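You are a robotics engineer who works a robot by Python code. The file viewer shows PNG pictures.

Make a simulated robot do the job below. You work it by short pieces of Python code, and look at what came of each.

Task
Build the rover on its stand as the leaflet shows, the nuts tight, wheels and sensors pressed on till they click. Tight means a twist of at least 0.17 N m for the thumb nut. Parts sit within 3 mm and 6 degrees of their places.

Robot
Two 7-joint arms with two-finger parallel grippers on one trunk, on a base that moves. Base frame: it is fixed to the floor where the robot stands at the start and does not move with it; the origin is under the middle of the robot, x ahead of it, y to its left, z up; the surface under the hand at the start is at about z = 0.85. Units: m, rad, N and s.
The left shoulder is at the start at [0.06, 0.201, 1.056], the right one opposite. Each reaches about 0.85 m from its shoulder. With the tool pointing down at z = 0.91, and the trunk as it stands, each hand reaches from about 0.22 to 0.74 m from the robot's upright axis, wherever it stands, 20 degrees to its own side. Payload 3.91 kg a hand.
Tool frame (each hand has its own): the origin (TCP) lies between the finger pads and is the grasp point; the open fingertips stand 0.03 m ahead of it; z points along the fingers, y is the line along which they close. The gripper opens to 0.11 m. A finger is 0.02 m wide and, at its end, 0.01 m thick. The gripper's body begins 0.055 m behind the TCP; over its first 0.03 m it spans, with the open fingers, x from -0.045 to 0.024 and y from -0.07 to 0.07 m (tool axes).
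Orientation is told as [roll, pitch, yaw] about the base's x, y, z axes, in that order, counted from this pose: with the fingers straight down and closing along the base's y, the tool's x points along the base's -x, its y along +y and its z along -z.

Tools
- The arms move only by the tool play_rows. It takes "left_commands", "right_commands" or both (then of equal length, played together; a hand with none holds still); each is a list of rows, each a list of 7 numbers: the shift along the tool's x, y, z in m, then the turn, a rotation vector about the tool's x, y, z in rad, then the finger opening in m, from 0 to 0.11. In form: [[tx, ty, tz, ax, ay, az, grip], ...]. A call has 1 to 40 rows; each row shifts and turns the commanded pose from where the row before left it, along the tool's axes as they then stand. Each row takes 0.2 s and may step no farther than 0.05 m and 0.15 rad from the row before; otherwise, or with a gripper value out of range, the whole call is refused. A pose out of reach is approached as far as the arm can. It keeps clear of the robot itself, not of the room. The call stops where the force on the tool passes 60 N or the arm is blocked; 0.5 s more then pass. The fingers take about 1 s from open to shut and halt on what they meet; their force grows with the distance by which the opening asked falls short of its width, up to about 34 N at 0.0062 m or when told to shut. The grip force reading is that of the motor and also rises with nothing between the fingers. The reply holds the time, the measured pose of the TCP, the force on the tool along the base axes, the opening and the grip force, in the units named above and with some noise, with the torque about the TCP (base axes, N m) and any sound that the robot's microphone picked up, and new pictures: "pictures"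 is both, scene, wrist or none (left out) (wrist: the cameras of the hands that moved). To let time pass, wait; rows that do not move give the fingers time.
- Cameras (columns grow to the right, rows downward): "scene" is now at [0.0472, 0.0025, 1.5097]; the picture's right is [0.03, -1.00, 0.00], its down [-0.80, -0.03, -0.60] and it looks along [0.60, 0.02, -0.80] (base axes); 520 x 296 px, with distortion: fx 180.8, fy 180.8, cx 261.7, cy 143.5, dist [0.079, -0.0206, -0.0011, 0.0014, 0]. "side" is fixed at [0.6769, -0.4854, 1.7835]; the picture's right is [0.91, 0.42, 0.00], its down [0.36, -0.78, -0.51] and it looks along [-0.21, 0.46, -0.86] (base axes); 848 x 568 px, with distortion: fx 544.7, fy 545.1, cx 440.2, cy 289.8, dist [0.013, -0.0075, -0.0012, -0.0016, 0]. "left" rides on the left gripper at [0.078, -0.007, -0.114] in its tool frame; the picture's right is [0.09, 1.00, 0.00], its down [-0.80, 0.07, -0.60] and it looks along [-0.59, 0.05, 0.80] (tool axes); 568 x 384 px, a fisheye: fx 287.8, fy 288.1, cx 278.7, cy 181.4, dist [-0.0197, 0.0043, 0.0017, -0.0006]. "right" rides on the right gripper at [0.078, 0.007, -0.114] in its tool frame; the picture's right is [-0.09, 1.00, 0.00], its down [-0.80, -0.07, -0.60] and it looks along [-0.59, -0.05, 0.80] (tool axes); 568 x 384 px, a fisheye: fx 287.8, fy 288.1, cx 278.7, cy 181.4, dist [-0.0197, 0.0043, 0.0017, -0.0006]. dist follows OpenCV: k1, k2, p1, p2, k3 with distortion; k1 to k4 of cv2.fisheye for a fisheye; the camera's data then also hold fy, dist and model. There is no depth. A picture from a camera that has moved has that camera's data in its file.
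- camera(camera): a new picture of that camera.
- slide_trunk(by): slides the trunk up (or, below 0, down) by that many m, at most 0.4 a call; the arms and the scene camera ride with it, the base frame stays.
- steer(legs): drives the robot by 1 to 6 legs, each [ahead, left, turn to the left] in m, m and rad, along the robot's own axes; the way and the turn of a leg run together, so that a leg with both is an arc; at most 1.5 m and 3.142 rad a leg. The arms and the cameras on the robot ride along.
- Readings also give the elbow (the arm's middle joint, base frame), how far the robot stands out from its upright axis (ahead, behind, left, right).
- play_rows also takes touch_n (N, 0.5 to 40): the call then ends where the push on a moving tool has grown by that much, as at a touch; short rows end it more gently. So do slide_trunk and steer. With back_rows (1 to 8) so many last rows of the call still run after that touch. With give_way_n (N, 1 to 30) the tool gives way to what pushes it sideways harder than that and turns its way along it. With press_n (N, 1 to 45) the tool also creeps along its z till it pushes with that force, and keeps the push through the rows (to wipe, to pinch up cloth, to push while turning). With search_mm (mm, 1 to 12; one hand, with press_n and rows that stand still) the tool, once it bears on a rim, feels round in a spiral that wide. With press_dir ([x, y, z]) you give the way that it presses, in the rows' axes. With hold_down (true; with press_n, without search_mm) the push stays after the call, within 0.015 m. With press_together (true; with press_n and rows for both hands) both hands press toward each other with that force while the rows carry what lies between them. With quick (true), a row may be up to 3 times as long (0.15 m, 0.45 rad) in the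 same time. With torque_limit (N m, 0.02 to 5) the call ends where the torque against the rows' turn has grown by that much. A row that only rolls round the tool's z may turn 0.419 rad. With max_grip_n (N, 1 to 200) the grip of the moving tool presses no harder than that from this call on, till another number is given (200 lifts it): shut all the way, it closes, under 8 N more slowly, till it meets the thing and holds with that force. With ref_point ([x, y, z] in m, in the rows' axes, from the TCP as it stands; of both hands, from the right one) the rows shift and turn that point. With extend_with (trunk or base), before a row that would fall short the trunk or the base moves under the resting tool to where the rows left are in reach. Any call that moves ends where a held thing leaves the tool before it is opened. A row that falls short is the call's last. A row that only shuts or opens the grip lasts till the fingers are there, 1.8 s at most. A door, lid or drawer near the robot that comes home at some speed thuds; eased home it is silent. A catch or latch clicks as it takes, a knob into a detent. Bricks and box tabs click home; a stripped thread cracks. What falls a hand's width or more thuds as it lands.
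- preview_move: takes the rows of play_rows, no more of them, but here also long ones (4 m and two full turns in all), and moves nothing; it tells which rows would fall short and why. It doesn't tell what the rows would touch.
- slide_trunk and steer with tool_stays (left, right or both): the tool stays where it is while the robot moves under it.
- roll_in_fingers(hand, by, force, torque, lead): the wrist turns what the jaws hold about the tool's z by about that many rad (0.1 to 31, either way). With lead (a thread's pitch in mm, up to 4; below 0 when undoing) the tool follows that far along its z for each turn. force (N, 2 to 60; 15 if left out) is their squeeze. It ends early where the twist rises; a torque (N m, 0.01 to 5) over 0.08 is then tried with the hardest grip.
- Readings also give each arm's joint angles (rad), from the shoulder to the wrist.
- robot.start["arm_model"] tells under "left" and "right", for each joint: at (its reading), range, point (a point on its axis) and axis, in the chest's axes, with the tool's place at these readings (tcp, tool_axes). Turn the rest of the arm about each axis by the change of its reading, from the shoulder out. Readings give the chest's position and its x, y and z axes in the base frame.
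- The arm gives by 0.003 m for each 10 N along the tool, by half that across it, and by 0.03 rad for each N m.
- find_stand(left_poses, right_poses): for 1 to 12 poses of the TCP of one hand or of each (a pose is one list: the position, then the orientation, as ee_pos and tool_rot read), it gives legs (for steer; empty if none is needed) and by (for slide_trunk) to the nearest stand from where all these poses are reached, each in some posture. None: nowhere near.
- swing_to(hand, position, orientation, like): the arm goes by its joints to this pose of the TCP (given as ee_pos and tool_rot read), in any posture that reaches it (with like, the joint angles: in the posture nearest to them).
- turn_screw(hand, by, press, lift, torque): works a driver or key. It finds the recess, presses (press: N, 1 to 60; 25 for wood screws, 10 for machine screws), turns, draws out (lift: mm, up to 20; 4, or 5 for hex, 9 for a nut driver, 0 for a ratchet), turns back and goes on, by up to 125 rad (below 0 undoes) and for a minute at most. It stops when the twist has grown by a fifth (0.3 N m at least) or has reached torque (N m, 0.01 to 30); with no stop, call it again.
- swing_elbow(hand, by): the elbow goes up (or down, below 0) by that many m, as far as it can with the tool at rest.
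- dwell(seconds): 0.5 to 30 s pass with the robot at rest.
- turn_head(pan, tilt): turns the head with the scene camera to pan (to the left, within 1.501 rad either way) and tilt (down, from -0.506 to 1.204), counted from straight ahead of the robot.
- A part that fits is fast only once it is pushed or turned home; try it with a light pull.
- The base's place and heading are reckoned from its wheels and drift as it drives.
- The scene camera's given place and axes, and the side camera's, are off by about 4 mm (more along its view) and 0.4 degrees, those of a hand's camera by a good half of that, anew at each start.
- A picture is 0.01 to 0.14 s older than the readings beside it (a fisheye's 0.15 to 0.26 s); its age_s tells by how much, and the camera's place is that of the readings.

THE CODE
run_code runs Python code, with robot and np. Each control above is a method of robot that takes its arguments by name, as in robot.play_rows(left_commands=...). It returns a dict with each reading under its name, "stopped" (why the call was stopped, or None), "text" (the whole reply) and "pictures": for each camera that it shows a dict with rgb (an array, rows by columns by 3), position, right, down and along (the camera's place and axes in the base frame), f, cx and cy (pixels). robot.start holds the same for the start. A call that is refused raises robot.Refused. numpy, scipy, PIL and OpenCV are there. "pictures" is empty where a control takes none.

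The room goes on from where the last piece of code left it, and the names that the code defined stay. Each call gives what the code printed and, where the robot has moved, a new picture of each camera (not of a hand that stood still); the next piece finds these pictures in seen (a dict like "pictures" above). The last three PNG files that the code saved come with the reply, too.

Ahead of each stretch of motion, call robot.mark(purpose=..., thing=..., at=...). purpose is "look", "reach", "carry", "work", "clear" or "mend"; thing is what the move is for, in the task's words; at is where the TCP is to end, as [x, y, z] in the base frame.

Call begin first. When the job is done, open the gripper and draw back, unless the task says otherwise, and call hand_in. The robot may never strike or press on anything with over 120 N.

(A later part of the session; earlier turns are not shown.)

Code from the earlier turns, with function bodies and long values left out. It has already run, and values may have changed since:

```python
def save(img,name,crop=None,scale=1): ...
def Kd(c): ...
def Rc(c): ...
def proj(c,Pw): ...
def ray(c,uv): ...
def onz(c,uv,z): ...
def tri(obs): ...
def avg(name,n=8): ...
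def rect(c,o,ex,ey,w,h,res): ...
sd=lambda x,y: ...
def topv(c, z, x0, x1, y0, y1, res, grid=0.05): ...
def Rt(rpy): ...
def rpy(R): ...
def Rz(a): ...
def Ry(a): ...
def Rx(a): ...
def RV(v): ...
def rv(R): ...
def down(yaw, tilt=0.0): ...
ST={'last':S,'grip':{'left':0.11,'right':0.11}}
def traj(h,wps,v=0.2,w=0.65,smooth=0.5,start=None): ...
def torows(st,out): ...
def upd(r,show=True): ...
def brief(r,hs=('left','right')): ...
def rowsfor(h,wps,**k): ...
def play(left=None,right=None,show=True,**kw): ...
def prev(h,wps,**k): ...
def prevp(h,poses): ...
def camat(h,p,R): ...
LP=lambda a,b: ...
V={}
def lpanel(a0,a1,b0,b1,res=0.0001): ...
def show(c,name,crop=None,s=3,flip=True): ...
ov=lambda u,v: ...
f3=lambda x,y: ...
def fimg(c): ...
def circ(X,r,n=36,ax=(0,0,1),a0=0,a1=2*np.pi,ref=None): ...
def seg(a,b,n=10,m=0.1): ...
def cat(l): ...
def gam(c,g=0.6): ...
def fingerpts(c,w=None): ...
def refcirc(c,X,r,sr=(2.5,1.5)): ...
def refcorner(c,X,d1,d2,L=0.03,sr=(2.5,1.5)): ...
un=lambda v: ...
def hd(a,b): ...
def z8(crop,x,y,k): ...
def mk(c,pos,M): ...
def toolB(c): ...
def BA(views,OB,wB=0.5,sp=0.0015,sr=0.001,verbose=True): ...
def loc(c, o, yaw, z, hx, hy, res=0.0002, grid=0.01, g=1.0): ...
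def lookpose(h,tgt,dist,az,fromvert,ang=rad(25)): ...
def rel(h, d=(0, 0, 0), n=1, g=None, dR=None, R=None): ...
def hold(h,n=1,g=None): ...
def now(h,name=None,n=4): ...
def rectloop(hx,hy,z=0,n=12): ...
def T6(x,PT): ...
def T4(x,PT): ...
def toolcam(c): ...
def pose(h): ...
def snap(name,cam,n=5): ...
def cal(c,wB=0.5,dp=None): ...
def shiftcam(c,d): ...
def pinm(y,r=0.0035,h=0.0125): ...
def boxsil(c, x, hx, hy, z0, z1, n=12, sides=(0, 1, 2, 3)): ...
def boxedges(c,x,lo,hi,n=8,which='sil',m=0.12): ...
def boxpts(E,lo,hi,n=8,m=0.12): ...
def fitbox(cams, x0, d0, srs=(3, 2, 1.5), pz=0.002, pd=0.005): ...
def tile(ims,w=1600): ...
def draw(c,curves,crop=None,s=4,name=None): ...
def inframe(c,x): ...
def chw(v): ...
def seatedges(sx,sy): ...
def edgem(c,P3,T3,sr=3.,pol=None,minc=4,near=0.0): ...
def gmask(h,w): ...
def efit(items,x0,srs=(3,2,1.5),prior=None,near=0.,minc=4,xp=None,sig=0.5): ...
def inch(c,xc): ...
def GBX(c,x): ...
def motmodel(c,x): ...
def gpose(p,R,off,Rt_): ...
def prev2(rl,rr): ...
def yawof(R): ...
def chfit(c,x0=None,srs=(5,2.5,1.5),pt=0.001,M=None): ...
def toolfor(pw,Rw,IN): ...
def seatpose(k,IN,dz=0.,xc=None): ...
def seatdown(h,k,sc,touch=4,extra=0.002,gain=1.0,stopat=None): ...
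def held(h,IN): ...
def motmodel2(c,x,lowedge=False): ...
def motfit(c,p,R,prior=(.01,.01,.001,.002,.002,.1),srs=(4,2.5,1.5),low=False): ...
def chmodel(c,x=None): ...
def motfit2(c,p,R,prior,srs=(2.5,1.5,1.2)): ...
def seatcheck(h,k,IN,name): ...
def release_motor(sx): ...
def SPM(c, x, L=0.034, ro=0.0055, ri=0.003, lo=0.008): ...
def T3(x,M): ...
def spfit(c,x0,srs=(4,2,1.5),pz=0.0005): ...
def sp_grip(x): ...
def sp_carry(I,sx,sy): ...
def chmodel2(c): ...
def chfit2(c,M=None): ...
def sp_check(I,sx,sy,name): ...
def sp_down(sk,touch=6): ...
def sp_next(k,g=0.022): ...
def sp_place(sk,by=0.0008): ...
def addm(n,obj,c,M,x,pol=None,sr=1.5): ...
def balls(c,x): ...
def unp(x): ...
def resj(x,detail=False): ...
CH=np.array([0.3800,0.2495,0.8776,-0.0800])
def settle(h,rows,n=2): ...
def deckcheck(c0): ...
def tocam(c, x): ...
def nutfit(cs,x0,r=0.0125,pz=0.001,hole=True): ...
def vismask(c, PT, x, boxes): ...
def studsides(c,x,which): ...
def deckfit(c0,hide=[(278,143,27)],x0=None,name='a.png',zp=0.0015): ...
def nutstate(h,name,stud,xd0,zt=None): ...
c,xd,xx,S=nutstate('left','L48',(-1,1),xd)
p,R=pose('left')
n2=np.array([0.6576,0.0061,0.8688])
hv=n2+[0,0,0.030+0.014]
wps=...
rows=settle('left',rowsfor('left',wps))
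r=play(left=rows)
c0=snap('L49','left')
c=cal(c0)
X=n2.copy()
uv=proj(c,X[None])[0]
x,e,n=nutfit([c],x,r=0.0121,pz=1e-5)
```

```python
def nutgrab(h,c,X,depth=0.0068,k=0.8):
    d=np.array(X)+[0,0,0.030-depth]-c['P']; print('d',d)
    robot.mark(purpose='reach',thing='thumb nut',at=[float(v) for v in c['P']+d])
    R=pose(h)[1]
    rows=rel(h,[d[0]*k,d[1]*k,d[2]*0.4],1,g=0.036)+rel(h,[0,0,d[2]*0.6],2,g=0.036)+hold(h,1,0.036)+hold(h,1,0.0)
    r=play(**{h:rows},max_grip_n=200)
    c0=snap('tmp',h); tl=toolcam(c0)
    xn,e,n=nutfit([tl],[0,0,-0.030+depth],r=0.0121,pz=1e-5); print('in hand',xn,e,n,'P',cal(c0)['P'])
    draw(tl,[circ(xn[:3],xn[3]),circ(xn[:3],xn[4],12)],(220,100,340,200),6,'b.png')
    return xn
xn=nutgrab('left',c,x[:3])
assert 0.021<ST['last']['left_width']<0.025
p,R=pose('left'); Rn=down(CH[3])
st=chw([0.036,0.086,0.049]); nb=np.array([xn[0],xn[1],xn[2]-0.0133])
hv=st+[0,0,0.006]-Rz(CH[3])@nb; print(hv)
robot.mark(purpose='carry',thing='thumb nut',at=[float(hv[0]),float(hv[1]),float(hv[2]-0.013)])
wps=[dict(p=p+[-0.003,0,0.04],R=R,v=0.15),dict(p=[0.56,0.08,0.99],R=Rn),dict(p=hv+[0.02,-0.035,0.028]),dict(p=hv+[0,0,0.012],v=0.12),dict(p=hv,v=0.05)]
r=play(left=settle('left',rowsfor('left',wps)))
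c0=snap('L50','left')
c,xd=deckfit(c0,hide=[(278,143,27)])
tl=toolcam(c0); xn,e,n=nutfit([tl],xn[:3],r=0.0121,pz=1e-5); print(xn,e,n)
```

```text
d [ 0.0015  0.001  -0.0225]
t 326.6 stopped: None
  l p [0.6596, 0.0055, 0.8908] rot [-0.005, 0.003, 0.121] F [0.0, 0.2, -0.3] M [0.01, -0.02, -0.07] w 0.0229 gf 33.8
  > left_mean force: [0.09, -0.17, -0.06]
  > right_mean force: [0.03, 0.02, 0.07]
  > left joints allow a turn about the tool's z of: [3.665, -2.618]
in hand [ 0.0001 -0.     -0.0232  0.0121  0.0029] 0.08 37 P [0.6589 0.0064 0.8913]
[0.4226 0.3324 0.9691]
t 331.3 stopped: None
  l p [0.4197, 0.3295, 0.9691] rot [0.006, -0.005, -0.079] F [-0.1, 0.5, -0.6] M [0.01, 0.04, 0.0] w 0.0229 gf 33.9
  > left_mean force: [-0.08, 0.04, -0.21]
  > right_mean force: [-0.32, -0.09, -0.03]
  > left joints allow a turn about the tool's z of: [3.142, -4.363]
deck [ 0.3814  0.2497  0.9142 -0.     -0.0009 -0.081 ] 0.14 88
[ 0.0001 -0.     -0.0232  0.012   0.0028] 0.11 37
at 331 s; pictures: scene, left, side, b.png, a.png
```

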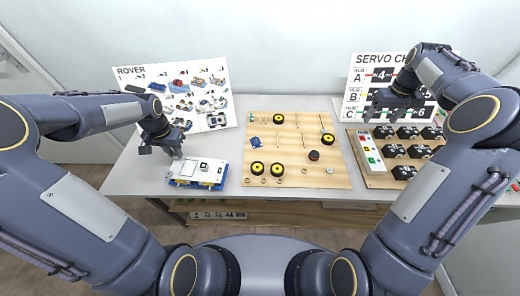

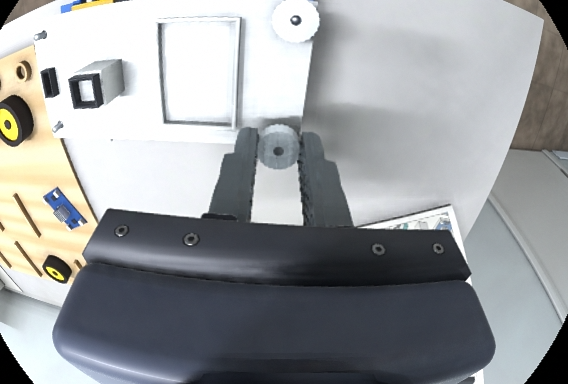

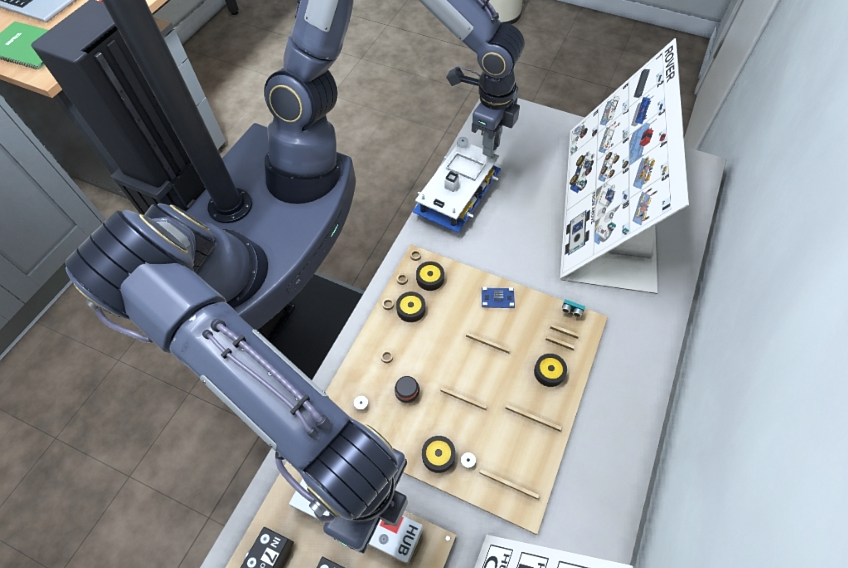

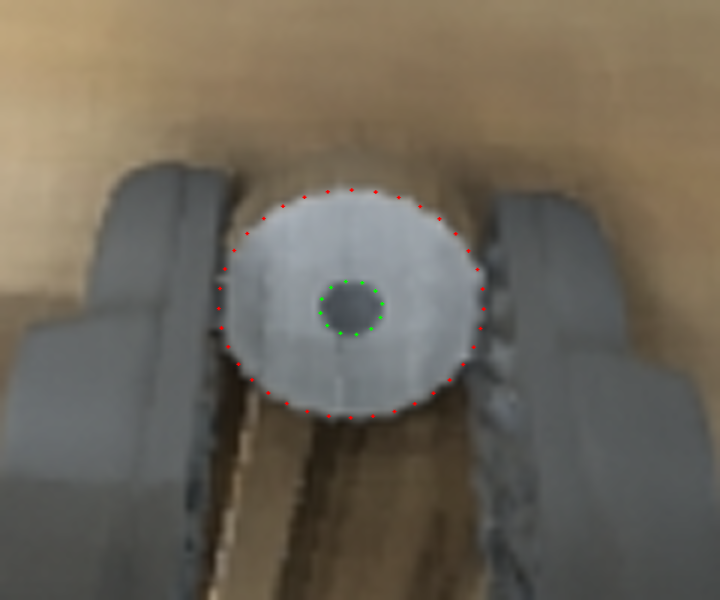

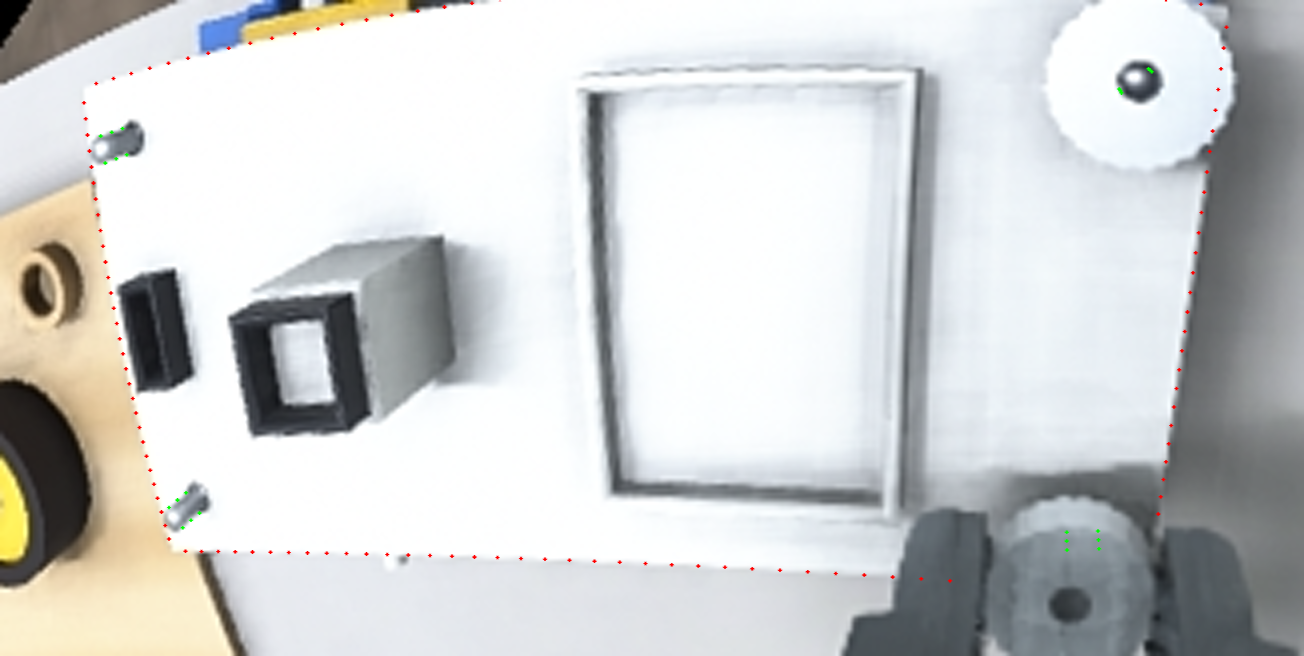

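```python
def indeck(xd,P): return RV(xd[3:]).T@(np.asarray(P)-xd[:3])
def deckw(xd,P): return RV(xd[3:])@np.asarray(P,float)+xd[:3]
x1,e,n=efit([(c,lambda x:circ(x,0.0027,16))],deckw(xd,[-0.036,0.086,0.0133]),srs=(3,2,1.5),prior=[.01,.01,1e-5]); print('nut1 hole',indeck(xd,x1),e,n)
for s_ in[(-1,-1),(1,-1)]:
    M=studsides(c,xd,[s_]); xx,e,n=efit([(c,lambda x:T6(xd,(M[0]+[x[0],x[1],0],M[1])))],[0,0],srs=(2,1.5),prior=[.002,.002]); print(s_,xx,e,n)
nb=xn[:3]+[0,0,-0.0133]
Pu,Ru=inch(c,xd); print(Pu+Ru@nb-[0.036,0.086,0.0105],rv(Ru))
```

```text
nut1 hole [-0.0366  0.086   0.0133] 0.14 16
(-1, -1) [-0.  0.] 0.08 6
(1, -1) [ 0.     -0.0001] 0.13 6
[-0.0034 -0.0024  0.0073] [ 0.0058 -0.003   0.0029]
at 331 s; pictures: none, as the robot has not moved
```

```python
def nutset(h,c,xd,xn,stud,off=(0,0),k=0.92):
    nb=xn[:3]+[0,0,-0.0133]; Pu,Ru=inch(c,xd); Rd=RV(xd[3:])
    tilt=np.cross(Ru[:,2],[0,0,1.]); Ru2=RV(tilt)@Ru
    err=Pu+Ru2@nb-[stud[0]*0.036+off[0],stud[1]*0.086+off[1],0.0105]; print('err',err,'tilt',tilt)
    dz=-max(0,err[2]-0.003); d=Rd@np.array([-err[0]*k,-err[1]*k,dz*0.6])
    robot.mark(purpose='carry',thing='thumb nut',at=[float(v) for v in c['P']+[d[0],d[1],-err[2]-0.0066]])
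    rows=rel(h,d,2,dR=Rd@tilt)+rel(h,[0,0,-(err[2]+dz*0.6+0.0095)],7)
    r=play(**{h:rows},touch_n=4)
    c0=snap('tmp',h); c,xd=deckfit(c0,x0=xd); tl=toolcam(c0); xn,e,n=nutfit([tl],xn[:3],r=0.0121,pz=1e-5); print(xn,e,n)
    Pu,Ru=inch(c,xd); print('now',Pu+Ru@(xn[:3]+[0,0,-0.0133])-[stud[0]*0.036,stud[1]*0.086,0.0105],rv(Ru))
    return c,xd,xn
c,xd,xn=nutset('left',c,xd,xn,(1,1),(-0.0003,0))
```

```text
err [-0.0032 -0.0026  0.0073] tilt [-0.0058  0.003   0.    ]
t 333.9 stopped: stopped in row 9 (left hand): the force on the tool changed by as much as was asked; the commanded pose now lies on the row's line, as far along as the tool got
  l p [0.423, 0.3335, 0.9539] rot [-0.004, -0.004, -0.078] F [0.9, 1.0, -1.5] M [-0.01, 0.0, 0.02] w 0.0229 gf 34.1
  > left joints allow a turn about the tool's z of: [3.142, -4.363]
  > stopped in row 9 (left hand): the force on the tool changed by as much as was asked; the commanded pose now lies on the row's line, as far along as the tool got
deck [ 0.3813  0.2498  0.9151 -0.0001 -0.0017 -0.0808] 0.15 76
[ 0.0001  0.     -0.0232  0.012   0.0029] 0.13 36
now [-0.0002  0.0002 -0.0077] [-0.004 -0.002  0.002]
at 334 s; pictures: scene, left, side, a.png
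```

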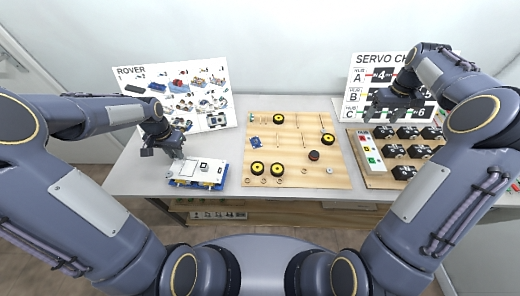

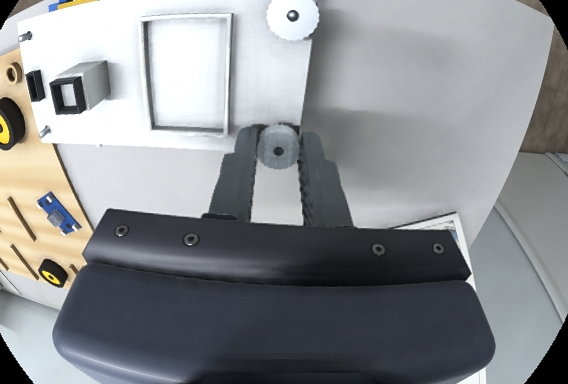

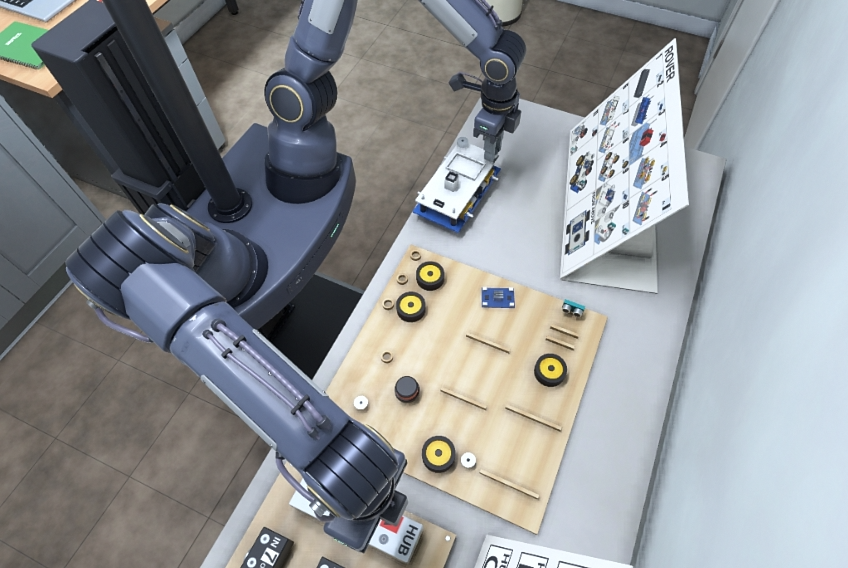

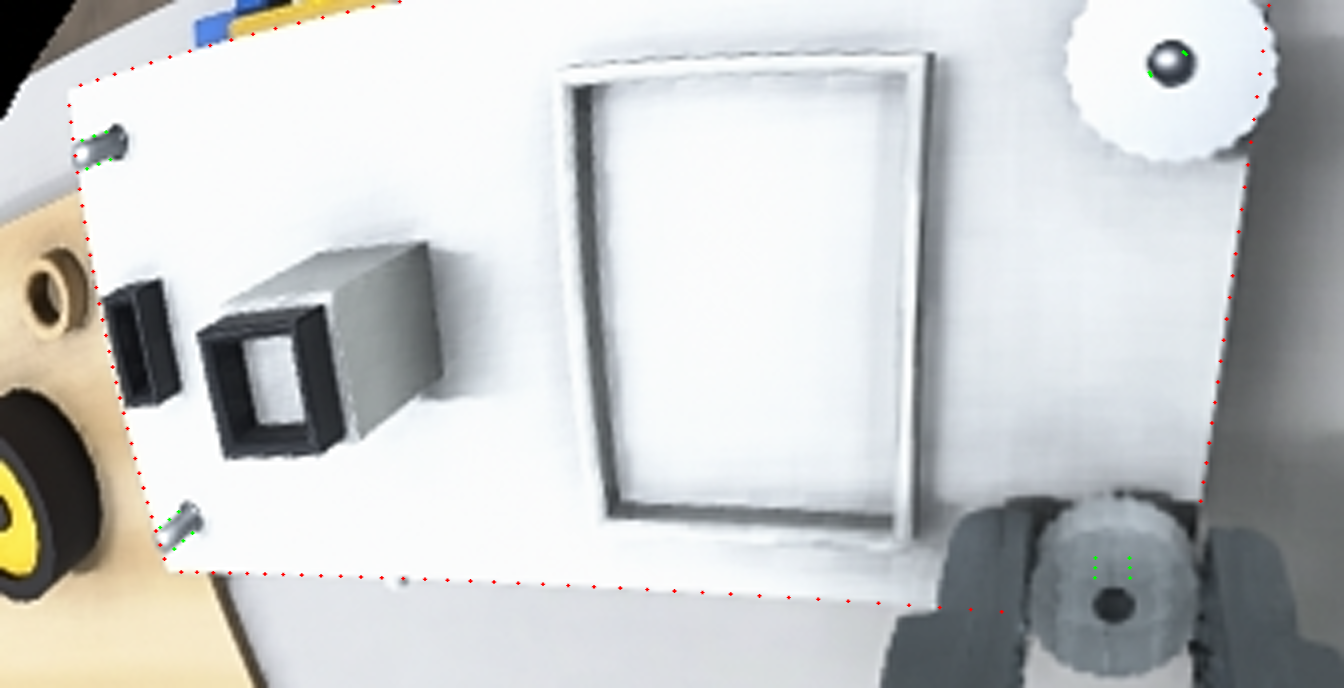

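```python
p,R=pose('left')
robot.mark(purpose='work',thing='thumb nut',at=[float(p[0]),float(p[1]),float(p[2]-0.003)])
r=robot.roll_in_fingers(hand='left',by=31,force=15,torque=0.25,lead=0.8); upd(r); ST['grip']['left']=float(r['left_width'])
print(r['left_joint angles'])
c,xd,xx,S=nutstate('left','L51',(1,1),xd)
```

```text
t 393.1 stopped: None
  l p [0.4241, 0.3312, 0.9528] rot [-0.012, -0.001, -2.879] F [-0.5, -0.4, 0.6] M [-0.01, 0.02, -0.02] w 0.037 gf 0.2
  r p [0.5497, -0.4102, 1.0415] rot [0.001, -0.002, -0.001] F [0.2, -0.2, 0.2] M [0.01, 0.01, -0.04] w 0.0799 gf 0.0
  > left_mean force: [-0.09, 0.17, -0.44]
  > right_mean force: [-0.15, -0.04, -0.13]
  > fingers rolled: 18.5
  > strokes: 7
[0.463, 0.358, 0.284, 1.826, -0.555, 0.976, -2.758]
deck [ 0.3823  0.2495  0.9169 -0.0013 -0.0019 -0.0865] 0.18 42
nut free [0.4301 0.3347 0.9366] 0.39 31 | on stud axis: top above deck 0.0120 by size 0.0197 | TCP-stud [-0.0026 -0.0015  0.0359] tip above deck 0.0058
at 393 s; pictures: scene, left, side, a.png
```

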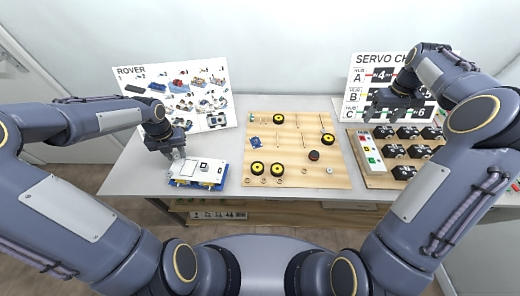

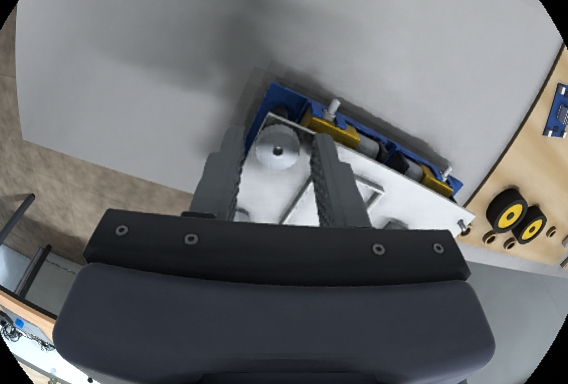

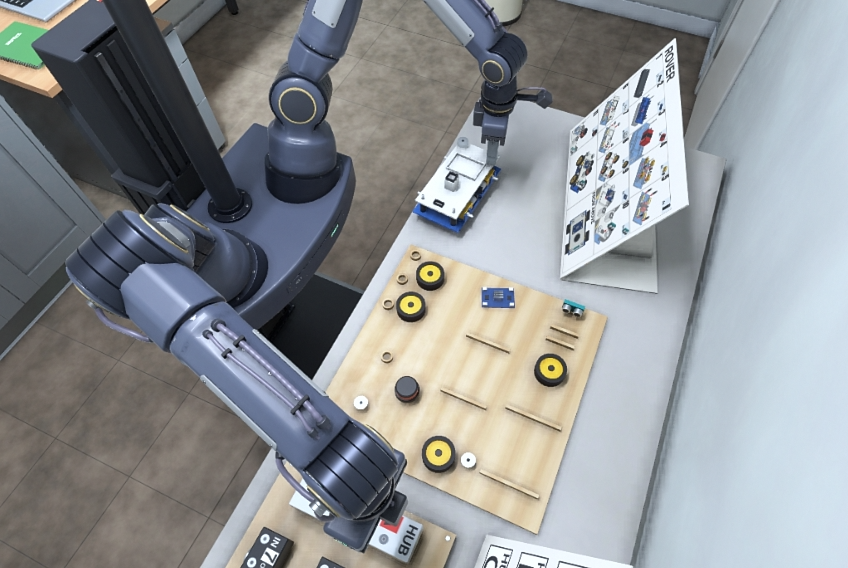

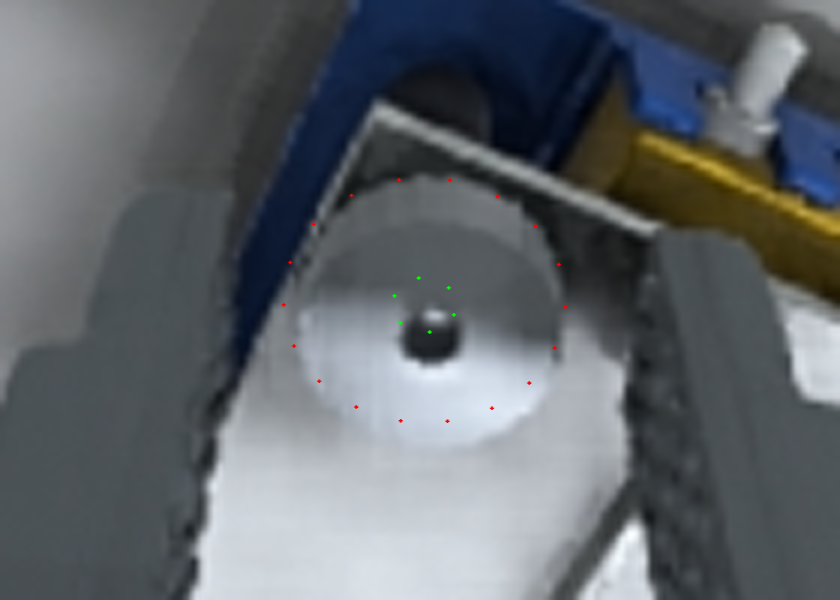

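```python
tl=toolcam(V['L51']); xn,e,n=efit([(tl,lambda x:circ(x[:3],0.01205,36)),(tl,lambda x:circ(x[:3],0.0028,12))],[0,0,-0.0235],srs=(2.5,1.5),prior=[.01,.01,.002]); print(xn,e,n)
if np.hypot(*xn[:2])<0.0015:
    r=robot.roll_in_fingers(hand='left',by=15,force=15,torque=0.25,lead=0.8); upd(r); ST['grip']['left']=float(r['left_width'])
    print(r['left_joint angles'])
    c0=snap('L52','left'); show(c0,'a.png',crop=(200,90,360,200),s=7)
```

```text
[ 0.0005 -0.0004 -0.0237] 0.15 39
t 435.5 stopped: the twist at the wrist rose to the torque asked for
  l p [0.4244, 0.3322, 0.9537] rot [0.009, 0.008, -0.406] F [0.3, 1.1, 0.2] M [0.02, -0.01, 0.02] w 0.0363 gf 0.1
  r p [0.5498, -0.4101, 1.0416] rot [0.001, -0.002, -0.001] F [1.0, 0.5, 0.3] M [0.0, 0.0, 0.03] w 0.0799 gf 0.1
  > left_mean force: [0.2, 0.9, -0.69]
  > right_mean force: [-0.04, 0.11, 0.01]
  > fingers rolled: 6.789
  > strokes: 5
  > stopped: the twist at the wrist rose to the torque asked for
[0.117, 0.347, -0.141, 1.826, -0.382, 0.92, -0.429]
at 436 s; pictures: scene, left, side, a.png
```

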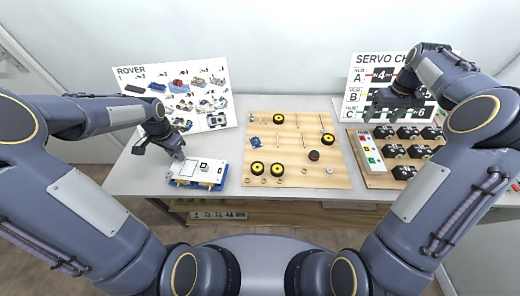

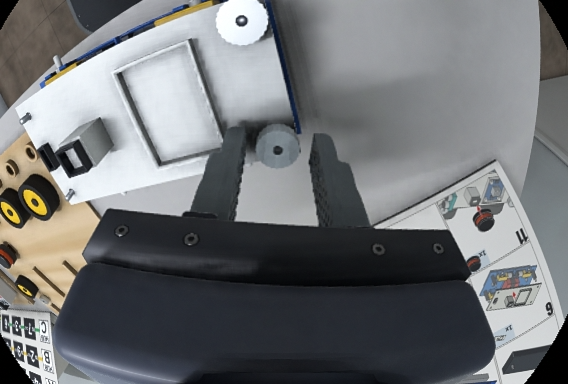

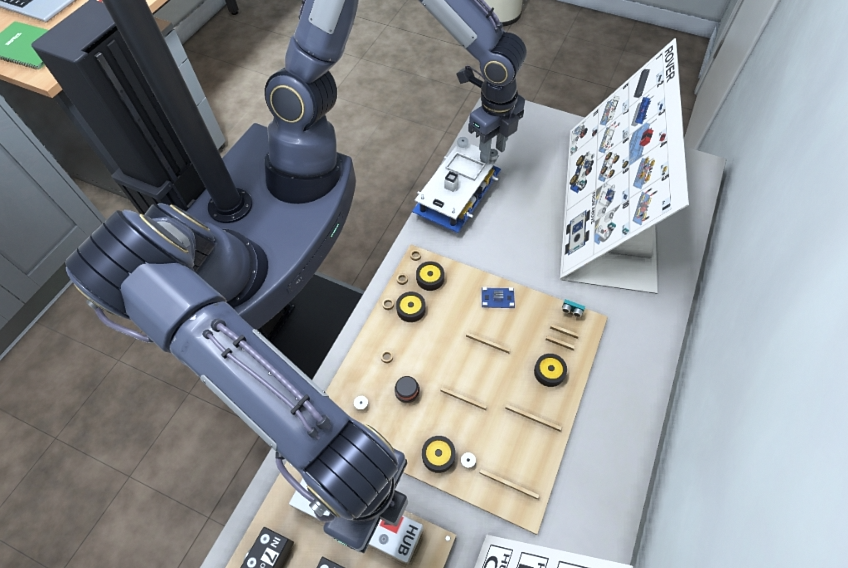

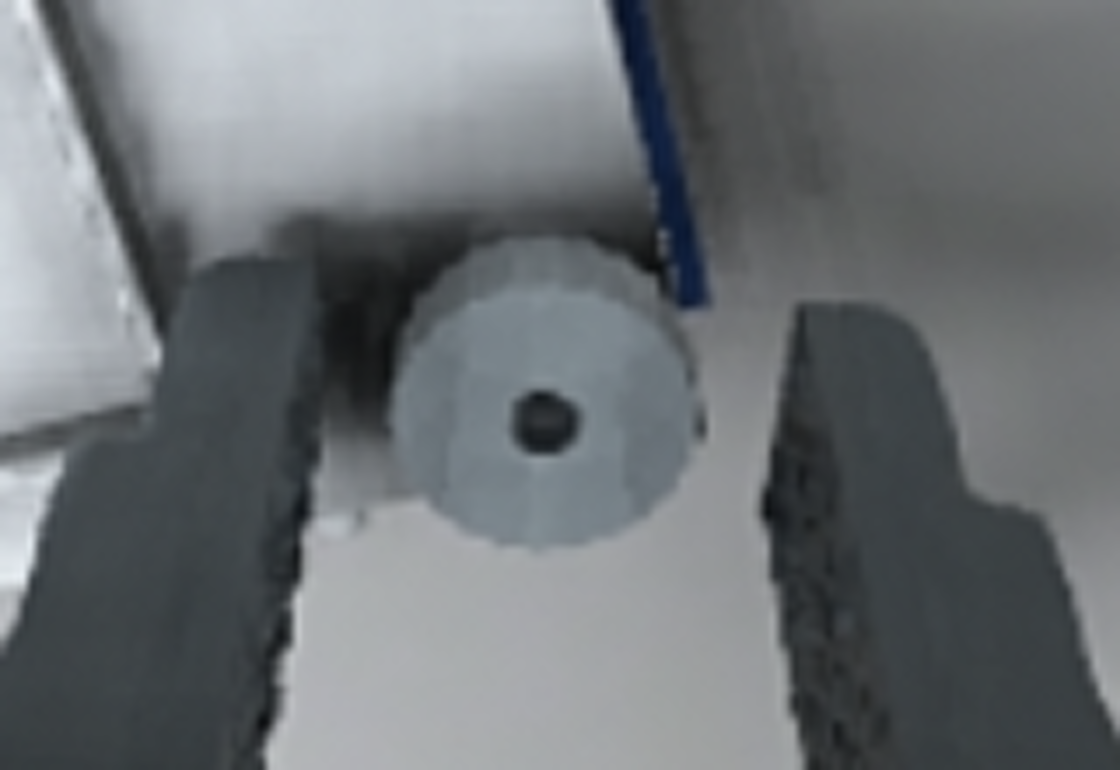

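```python
c0=V['L52']; c,xd=deckfit(c0,x0=None,name=None,zp=0.001)
for s_ in[(-1,1),(1,1)]:
    xx,e,n=efit([(c,lambda x:circ(x[:3],0.01205,36)),(c,lambda x:circ(x[:3],0.0028,12))],deckw(xd,[s_[0]*0.036,s_[1]*0.086,0.0133]),srs=(2.5,1.5),prior=[.01,.01,.003]); print(s_,indeck(xd,xx),e,n)
print('tip above deck',indeck(xd,c['P'])[2]-0.03)
for s_ in[(1,-1),(-1,-1)]:
    P=chw([s_[0]*0.036,s_[1]*0.086,0.076])
    print(P, robot.find_stand(right_poses=[[*map(float,P),0,0,float(y)] for y in(-1.5,0,0.8,1.5,2.5)]))
save(loc(cal(V['S9']),(0.62,-0.27),0,0.8655,0.07,0.06,res=0.00015),'a.png')
```

```text
deck [ 0.3812  0.2497  0.9155 -0.0009 -0.0001 -0.0856] 0.12 111
(-1, 1) [-0.0364  0.086   0.0132] 0.15 40
(1, 1) [0.0358 0.086  0.0129] 0.11 47
tip above deck 0.007679905606179711
[0.409  0.1609 0.9536] {'stopped': None, 'text': 'legs: []\nby: 0.0', 'legs': [], 'by': 0.0, 'pictures': {}}
[0.3372 0.1667 0.9536] {'stopped': None, 'text': 'legs: []\nby: 0.0', 'legs': [], 'by': 0.0, 'pictures': {}}
at 436 s; pictures: scene, side, a.png
```

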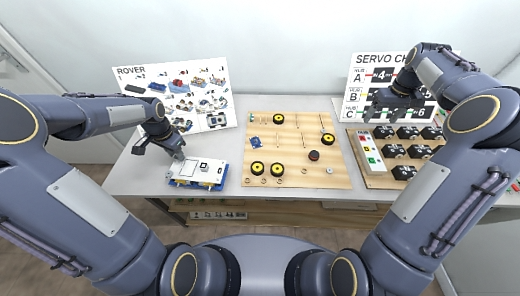

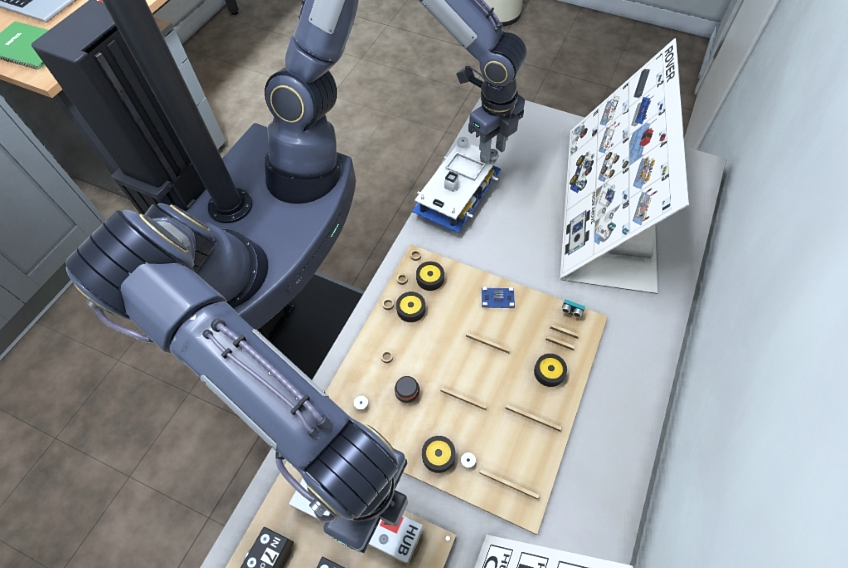

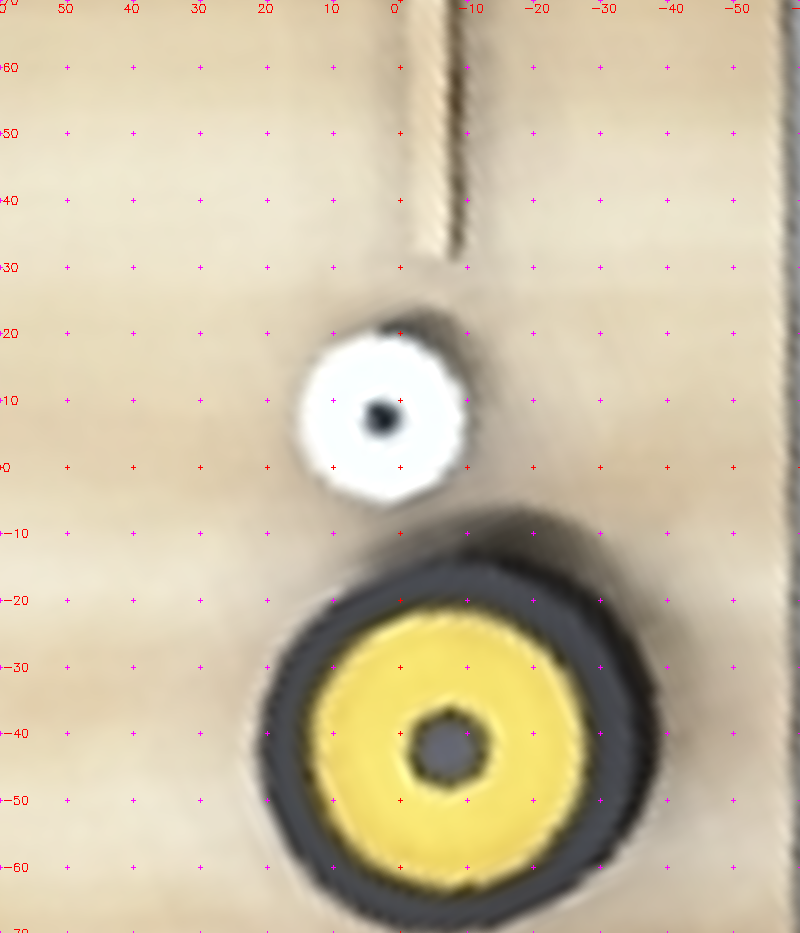

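```python
p,R=pose('left')
n3=np.array([0.6274,-0.2684,0.8688]); hv=n3+[0,0,0.030+0.016]
robot.mark(purpose='reach',thing='thumb nut',at=[0.6274,-0.2684,0.893])
rl=rowsfor('left',[dict(p=p+[0,0,0.04],R=R,g=0.036,v=0.12),dict(p=[0.40,0.44,1.08],R=down(0.0))])
rr=settle('right',rowsfor('right',[dict(p=hv+[-0.01,-0.02,0.06],R=down(0.2),g=0.036),dict(p=hv+[0,0,0.02],v=0.15),dict(p=hv,v=0.08)]))
if prev2(rl,rr): r=play(left=rl,right=rr)
c0=snap('R17','right'); c=cal(c0)
x,e,n=efit([(c,lambda x:circ(x[:3],0.01205,36))],n3,srs=(6,3,1.5),prior=[.01,.01,1e-5]); x,e,n=nutfit([c],x,r=0.0121,pz=1e-5); print(x,e,n,x[:3]-c['P'])
draw(c,[circ(x[:3],x[3],18),circ(x[:3],x[4],6)],(200,60,360,200),7,'a.png');
```

```text
12 every row is in reach
t 438.0 stopped: None
  l p [0.4006, 0.4405, 1.0781] rot [-0.002, -0.001, -0.006] F [0.1, -0.2, -0.1] M [0.01, -0.04, 0.01] w 0.036 gf 0.0
  r p [0.6277, -0.2667, 0.9132] rot [-0.002, 0.004, 0.202] F [0.7, 0.2, 0.4] M [0.04, 0.0, 0.0] w 0.0358 gf 0.1
  > left_mean force: [-0.3, 0.48, 0.03]
  > right_mean force: [-0.62, -0.24, 0.21]
  > left joints allow a turn about the tool's z of: [2.618, -3.491]
  > right joints allow a turn about the tool's z of: [3.665, -3.142]
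[ 0.6279 -0.266   0.8688  0.012   0.0027] 0.08 48 [ 0.0006  0.0005 -0.0443]
at 438 s; pictures: scene, right, left, side, a.png
```

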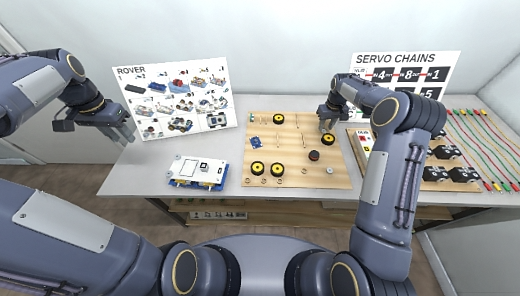

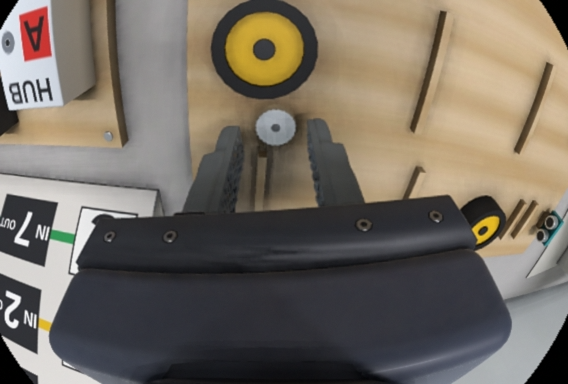

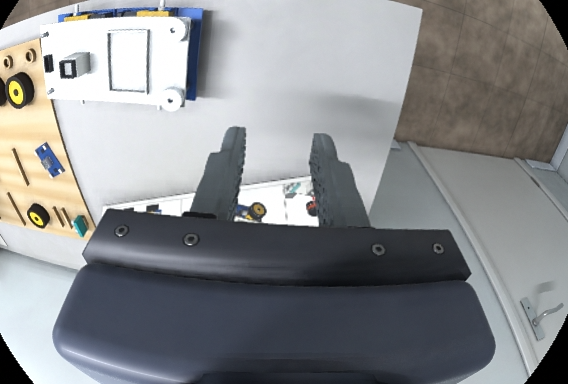

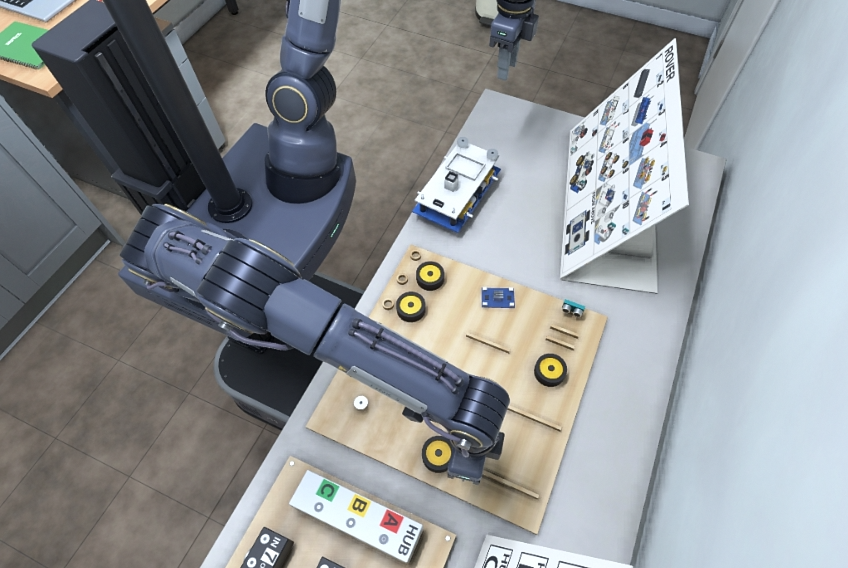

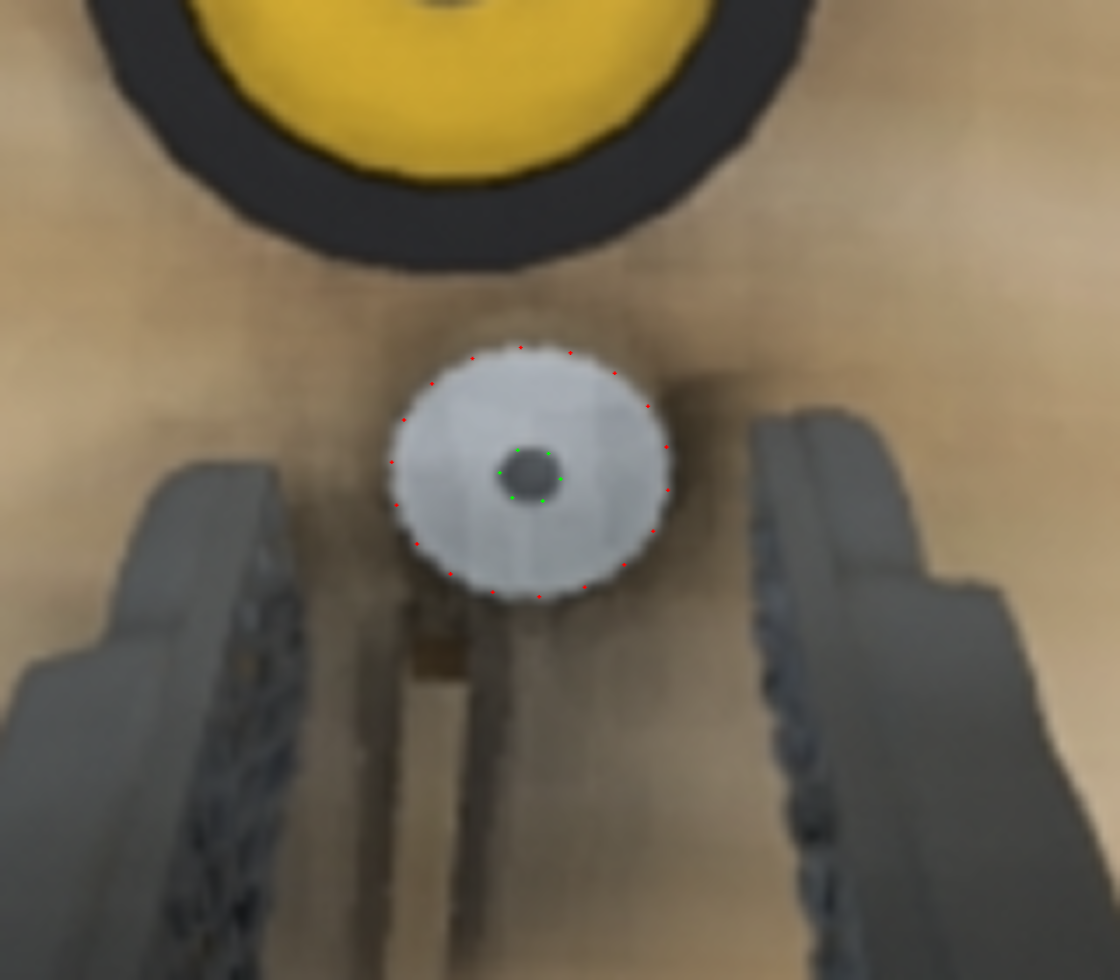

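```python
snap('L53','left')
xn=nutgrab('right',c,x[:3],depth=0.0058)
assert 0.021<ST['last']['right_width']<0.025
p,R=pose('right'); yw=1.2; Rn=down(yw)
st=chw([0.036,-0.086,0.049]); nb=np.array([xn[0],xn[1],xn[2]-0.0133])
hv=st+[0,0,0.008]-Rz(yw)@nb; print(hv)
robot.mark(purpose='carry',thing='thumb nut',at=[float(hv[0]),float(hv[1]),float(hv[2]-0.015)])
wps=[dict(p=p+[0,0,0.05],R=R,v=0.15),dict(p=[0.54,-0.10,0.99],R=down(0.6)),dict(p=hv+[0.02,-0.04,0.022],R=Rn),dict(p=hv+[0,0,0.012],v=0.12),dict(p=hv,v=0.05)]
rows=settle('right',rowsfor('right',wps)); t=robot.preview_move(right_commands=rows)['text']; print(t)
if 'short' not in t:
    r=play(right=rows)
    c0=snap('R18','right')
    c,xd=deckfit(c0,hide=[(276,143,27)])
    tl=toolcam(c0); xn,e,n=nutfit([tl],xn[:3],r=0.0121,pz=1e-5); print(xn,e,n)
```

```text
d [ 0.0006  0.0005 -0.0201]
t 439.6 stopped: None
  r p [0.6287, -0.2669, 0.8928] rot [-0.003, -0.001, 0.203] F [-0.1, 0.0, -0.1] M [0.02, -0.01, -0.03] w 0.0222 gf 34.1
  > left_mean force: [0.14, 0.27, 0.14]
  > right_mean force: [-0.26, 0.24, 0.11]
  > right joints allow a turn about the tool's z of: [3.665, -3.142]
in hand [-0.0001  0.0001 -0.0242  0.012   0.0028] 0.08 35 P [ 0.6282 -0.2672  0.893 ]
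[0.4091 0.1609 0.9721]
every row is in reach
t 444.5 stopped: None
  r p [0.4092, 0.1603, 0.9733] rot [0.007, -0.006, 1.196] F [0.3, 0.1, -1.1] M [-0.01, 0.04, -0.01] w 0.0222 gf 33.9
  > left_mean force: [-0.06, 0.27, 0.23]
  > right_mean force: [-0.02, 0.02, -0.21]
  > right joints allow a turn about the tool's z of: [4.014, -3.142]
deck [ 0.3804  0.2479  0.9148  0.0002  0.0004 -0.0878] 0.13 63
[-0.0001  0.     -0.0242  0.0118  0.0028] 0.08 34
at 445 s; pictures: scene, right, side, b.png, a.png
```

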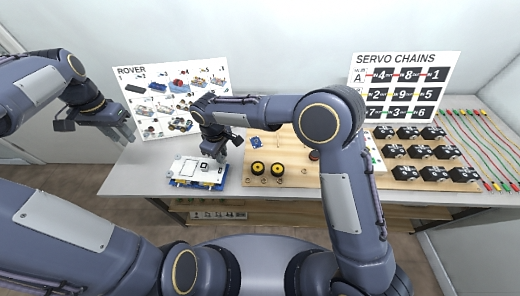

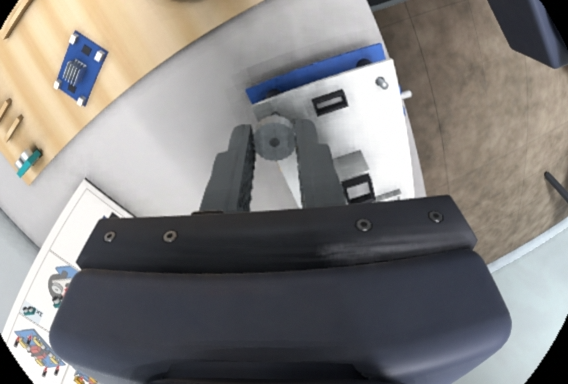

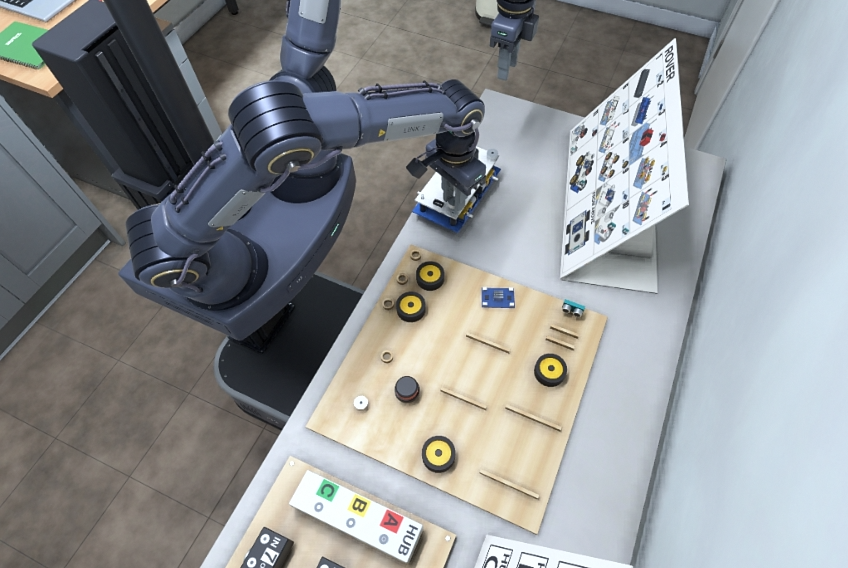

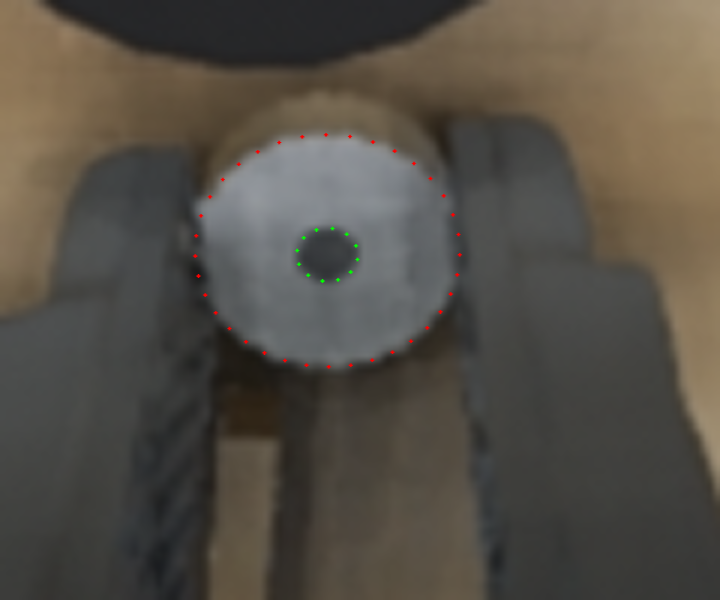

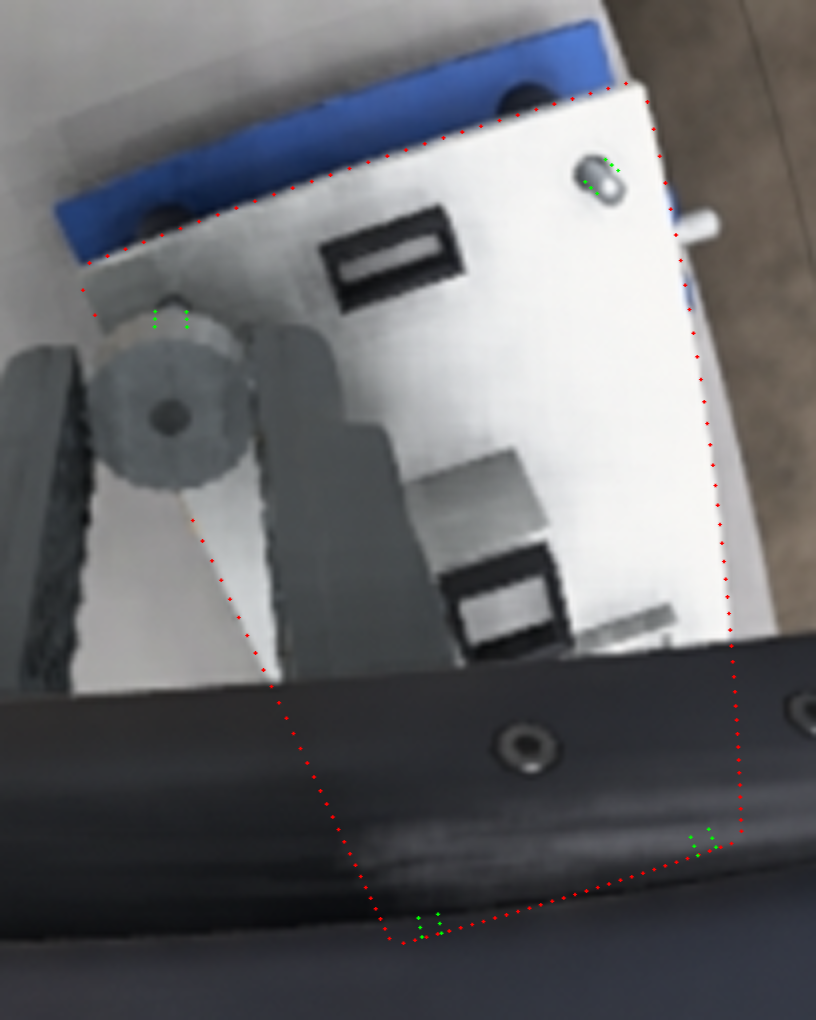

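```python
def decksil(c,x):
    cl=RV(x[3:]).T@(c['position']-x[:3]); zb=lambda v:-0.003 if v else 0
    return cat([seg([-0.048,-0.098,zb(cl[0]<-0.048)],[-0.048,0.098,zb(cl[0]<-0.048)],40,0.02),seg([0.048,-0.098,zb(cl[0]>0.048)],[0.048,0.098,zb(cl[0]>0.048)],40,0.02),
                seg([-0.048,0.098,zb(cl[1]>0.098)],[0.048,0.098,zb(cl[1]>0.098)],30,0.03),seg([-0.048,-0.098,zb(cl[1]<-0.098)],[0.048,-0.098,zb(cl[1]<-0.098)],30,0.03)])
def deckfit(c0,hide=[(277,143,27)],x0=None,name='a.png',zp=0.0015):
    c=cal(c0); x=np.array([CH[0],CH[1],CH[2]+0.038,0,0,-0.083]) if x0 is None else x0
    M=vismask(c,decksil(c,x),x,hide)
    x,e,n=efit([(c,lambda x:T6(x,M))],x,srs=(4,2,1.5),prior=[.01,.01,zp,.002,.002,.005]); print('deck',x,e,n)
    Ms=studsides(c,x,[(a_,b_) for a_ in(-1,1) for b_ in(-1,1)])
    if name: draw(c,[T6(x,M),T6(x,Ms)],None,None,name)
    return c,x
c,xd=deckfit(c0,name=None)
ims=[]
for s_ in[(1,-1),(-1,-1)]:
    u,v=np.round(proj(c,deckw(xd,[s_[0]*0.036,s_[1]*0.086,0.003])[None])[0]).astype(int)
    pb=np.array([s_[0]*0.036,s_[1]*0.086,0.008]); dd=un(indeck(xd,c['position'])-pb)
    ims.append(draw(c,[T6(xd,circ([s_[0]*0.036,s_[1]*0.086,0],0.003,16)),T6(xd,circ(pb,0.0025,16,ax=dd)),T6(xd,decksil(c,xd))],(u-25,v-22,u+25,v+18),16))
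save(np.hstack(ims),'a.png')
nb=xn[:3]+[0,0,-0.0133]
Pu,Ru=inch(c,xd); print(Pu+Ru@nb-[0.036,-0.086,0.0105],rv(Ru))
```

```text
deck [ 0.3805  0.2489  0.9149  0.0001  0.0004 -0.088 ] 0.1 63
[0.0005 0.0006 0.0109] [ 0.0094 -0.0001  1.2839]
at 445 s; pictures: a.png
```

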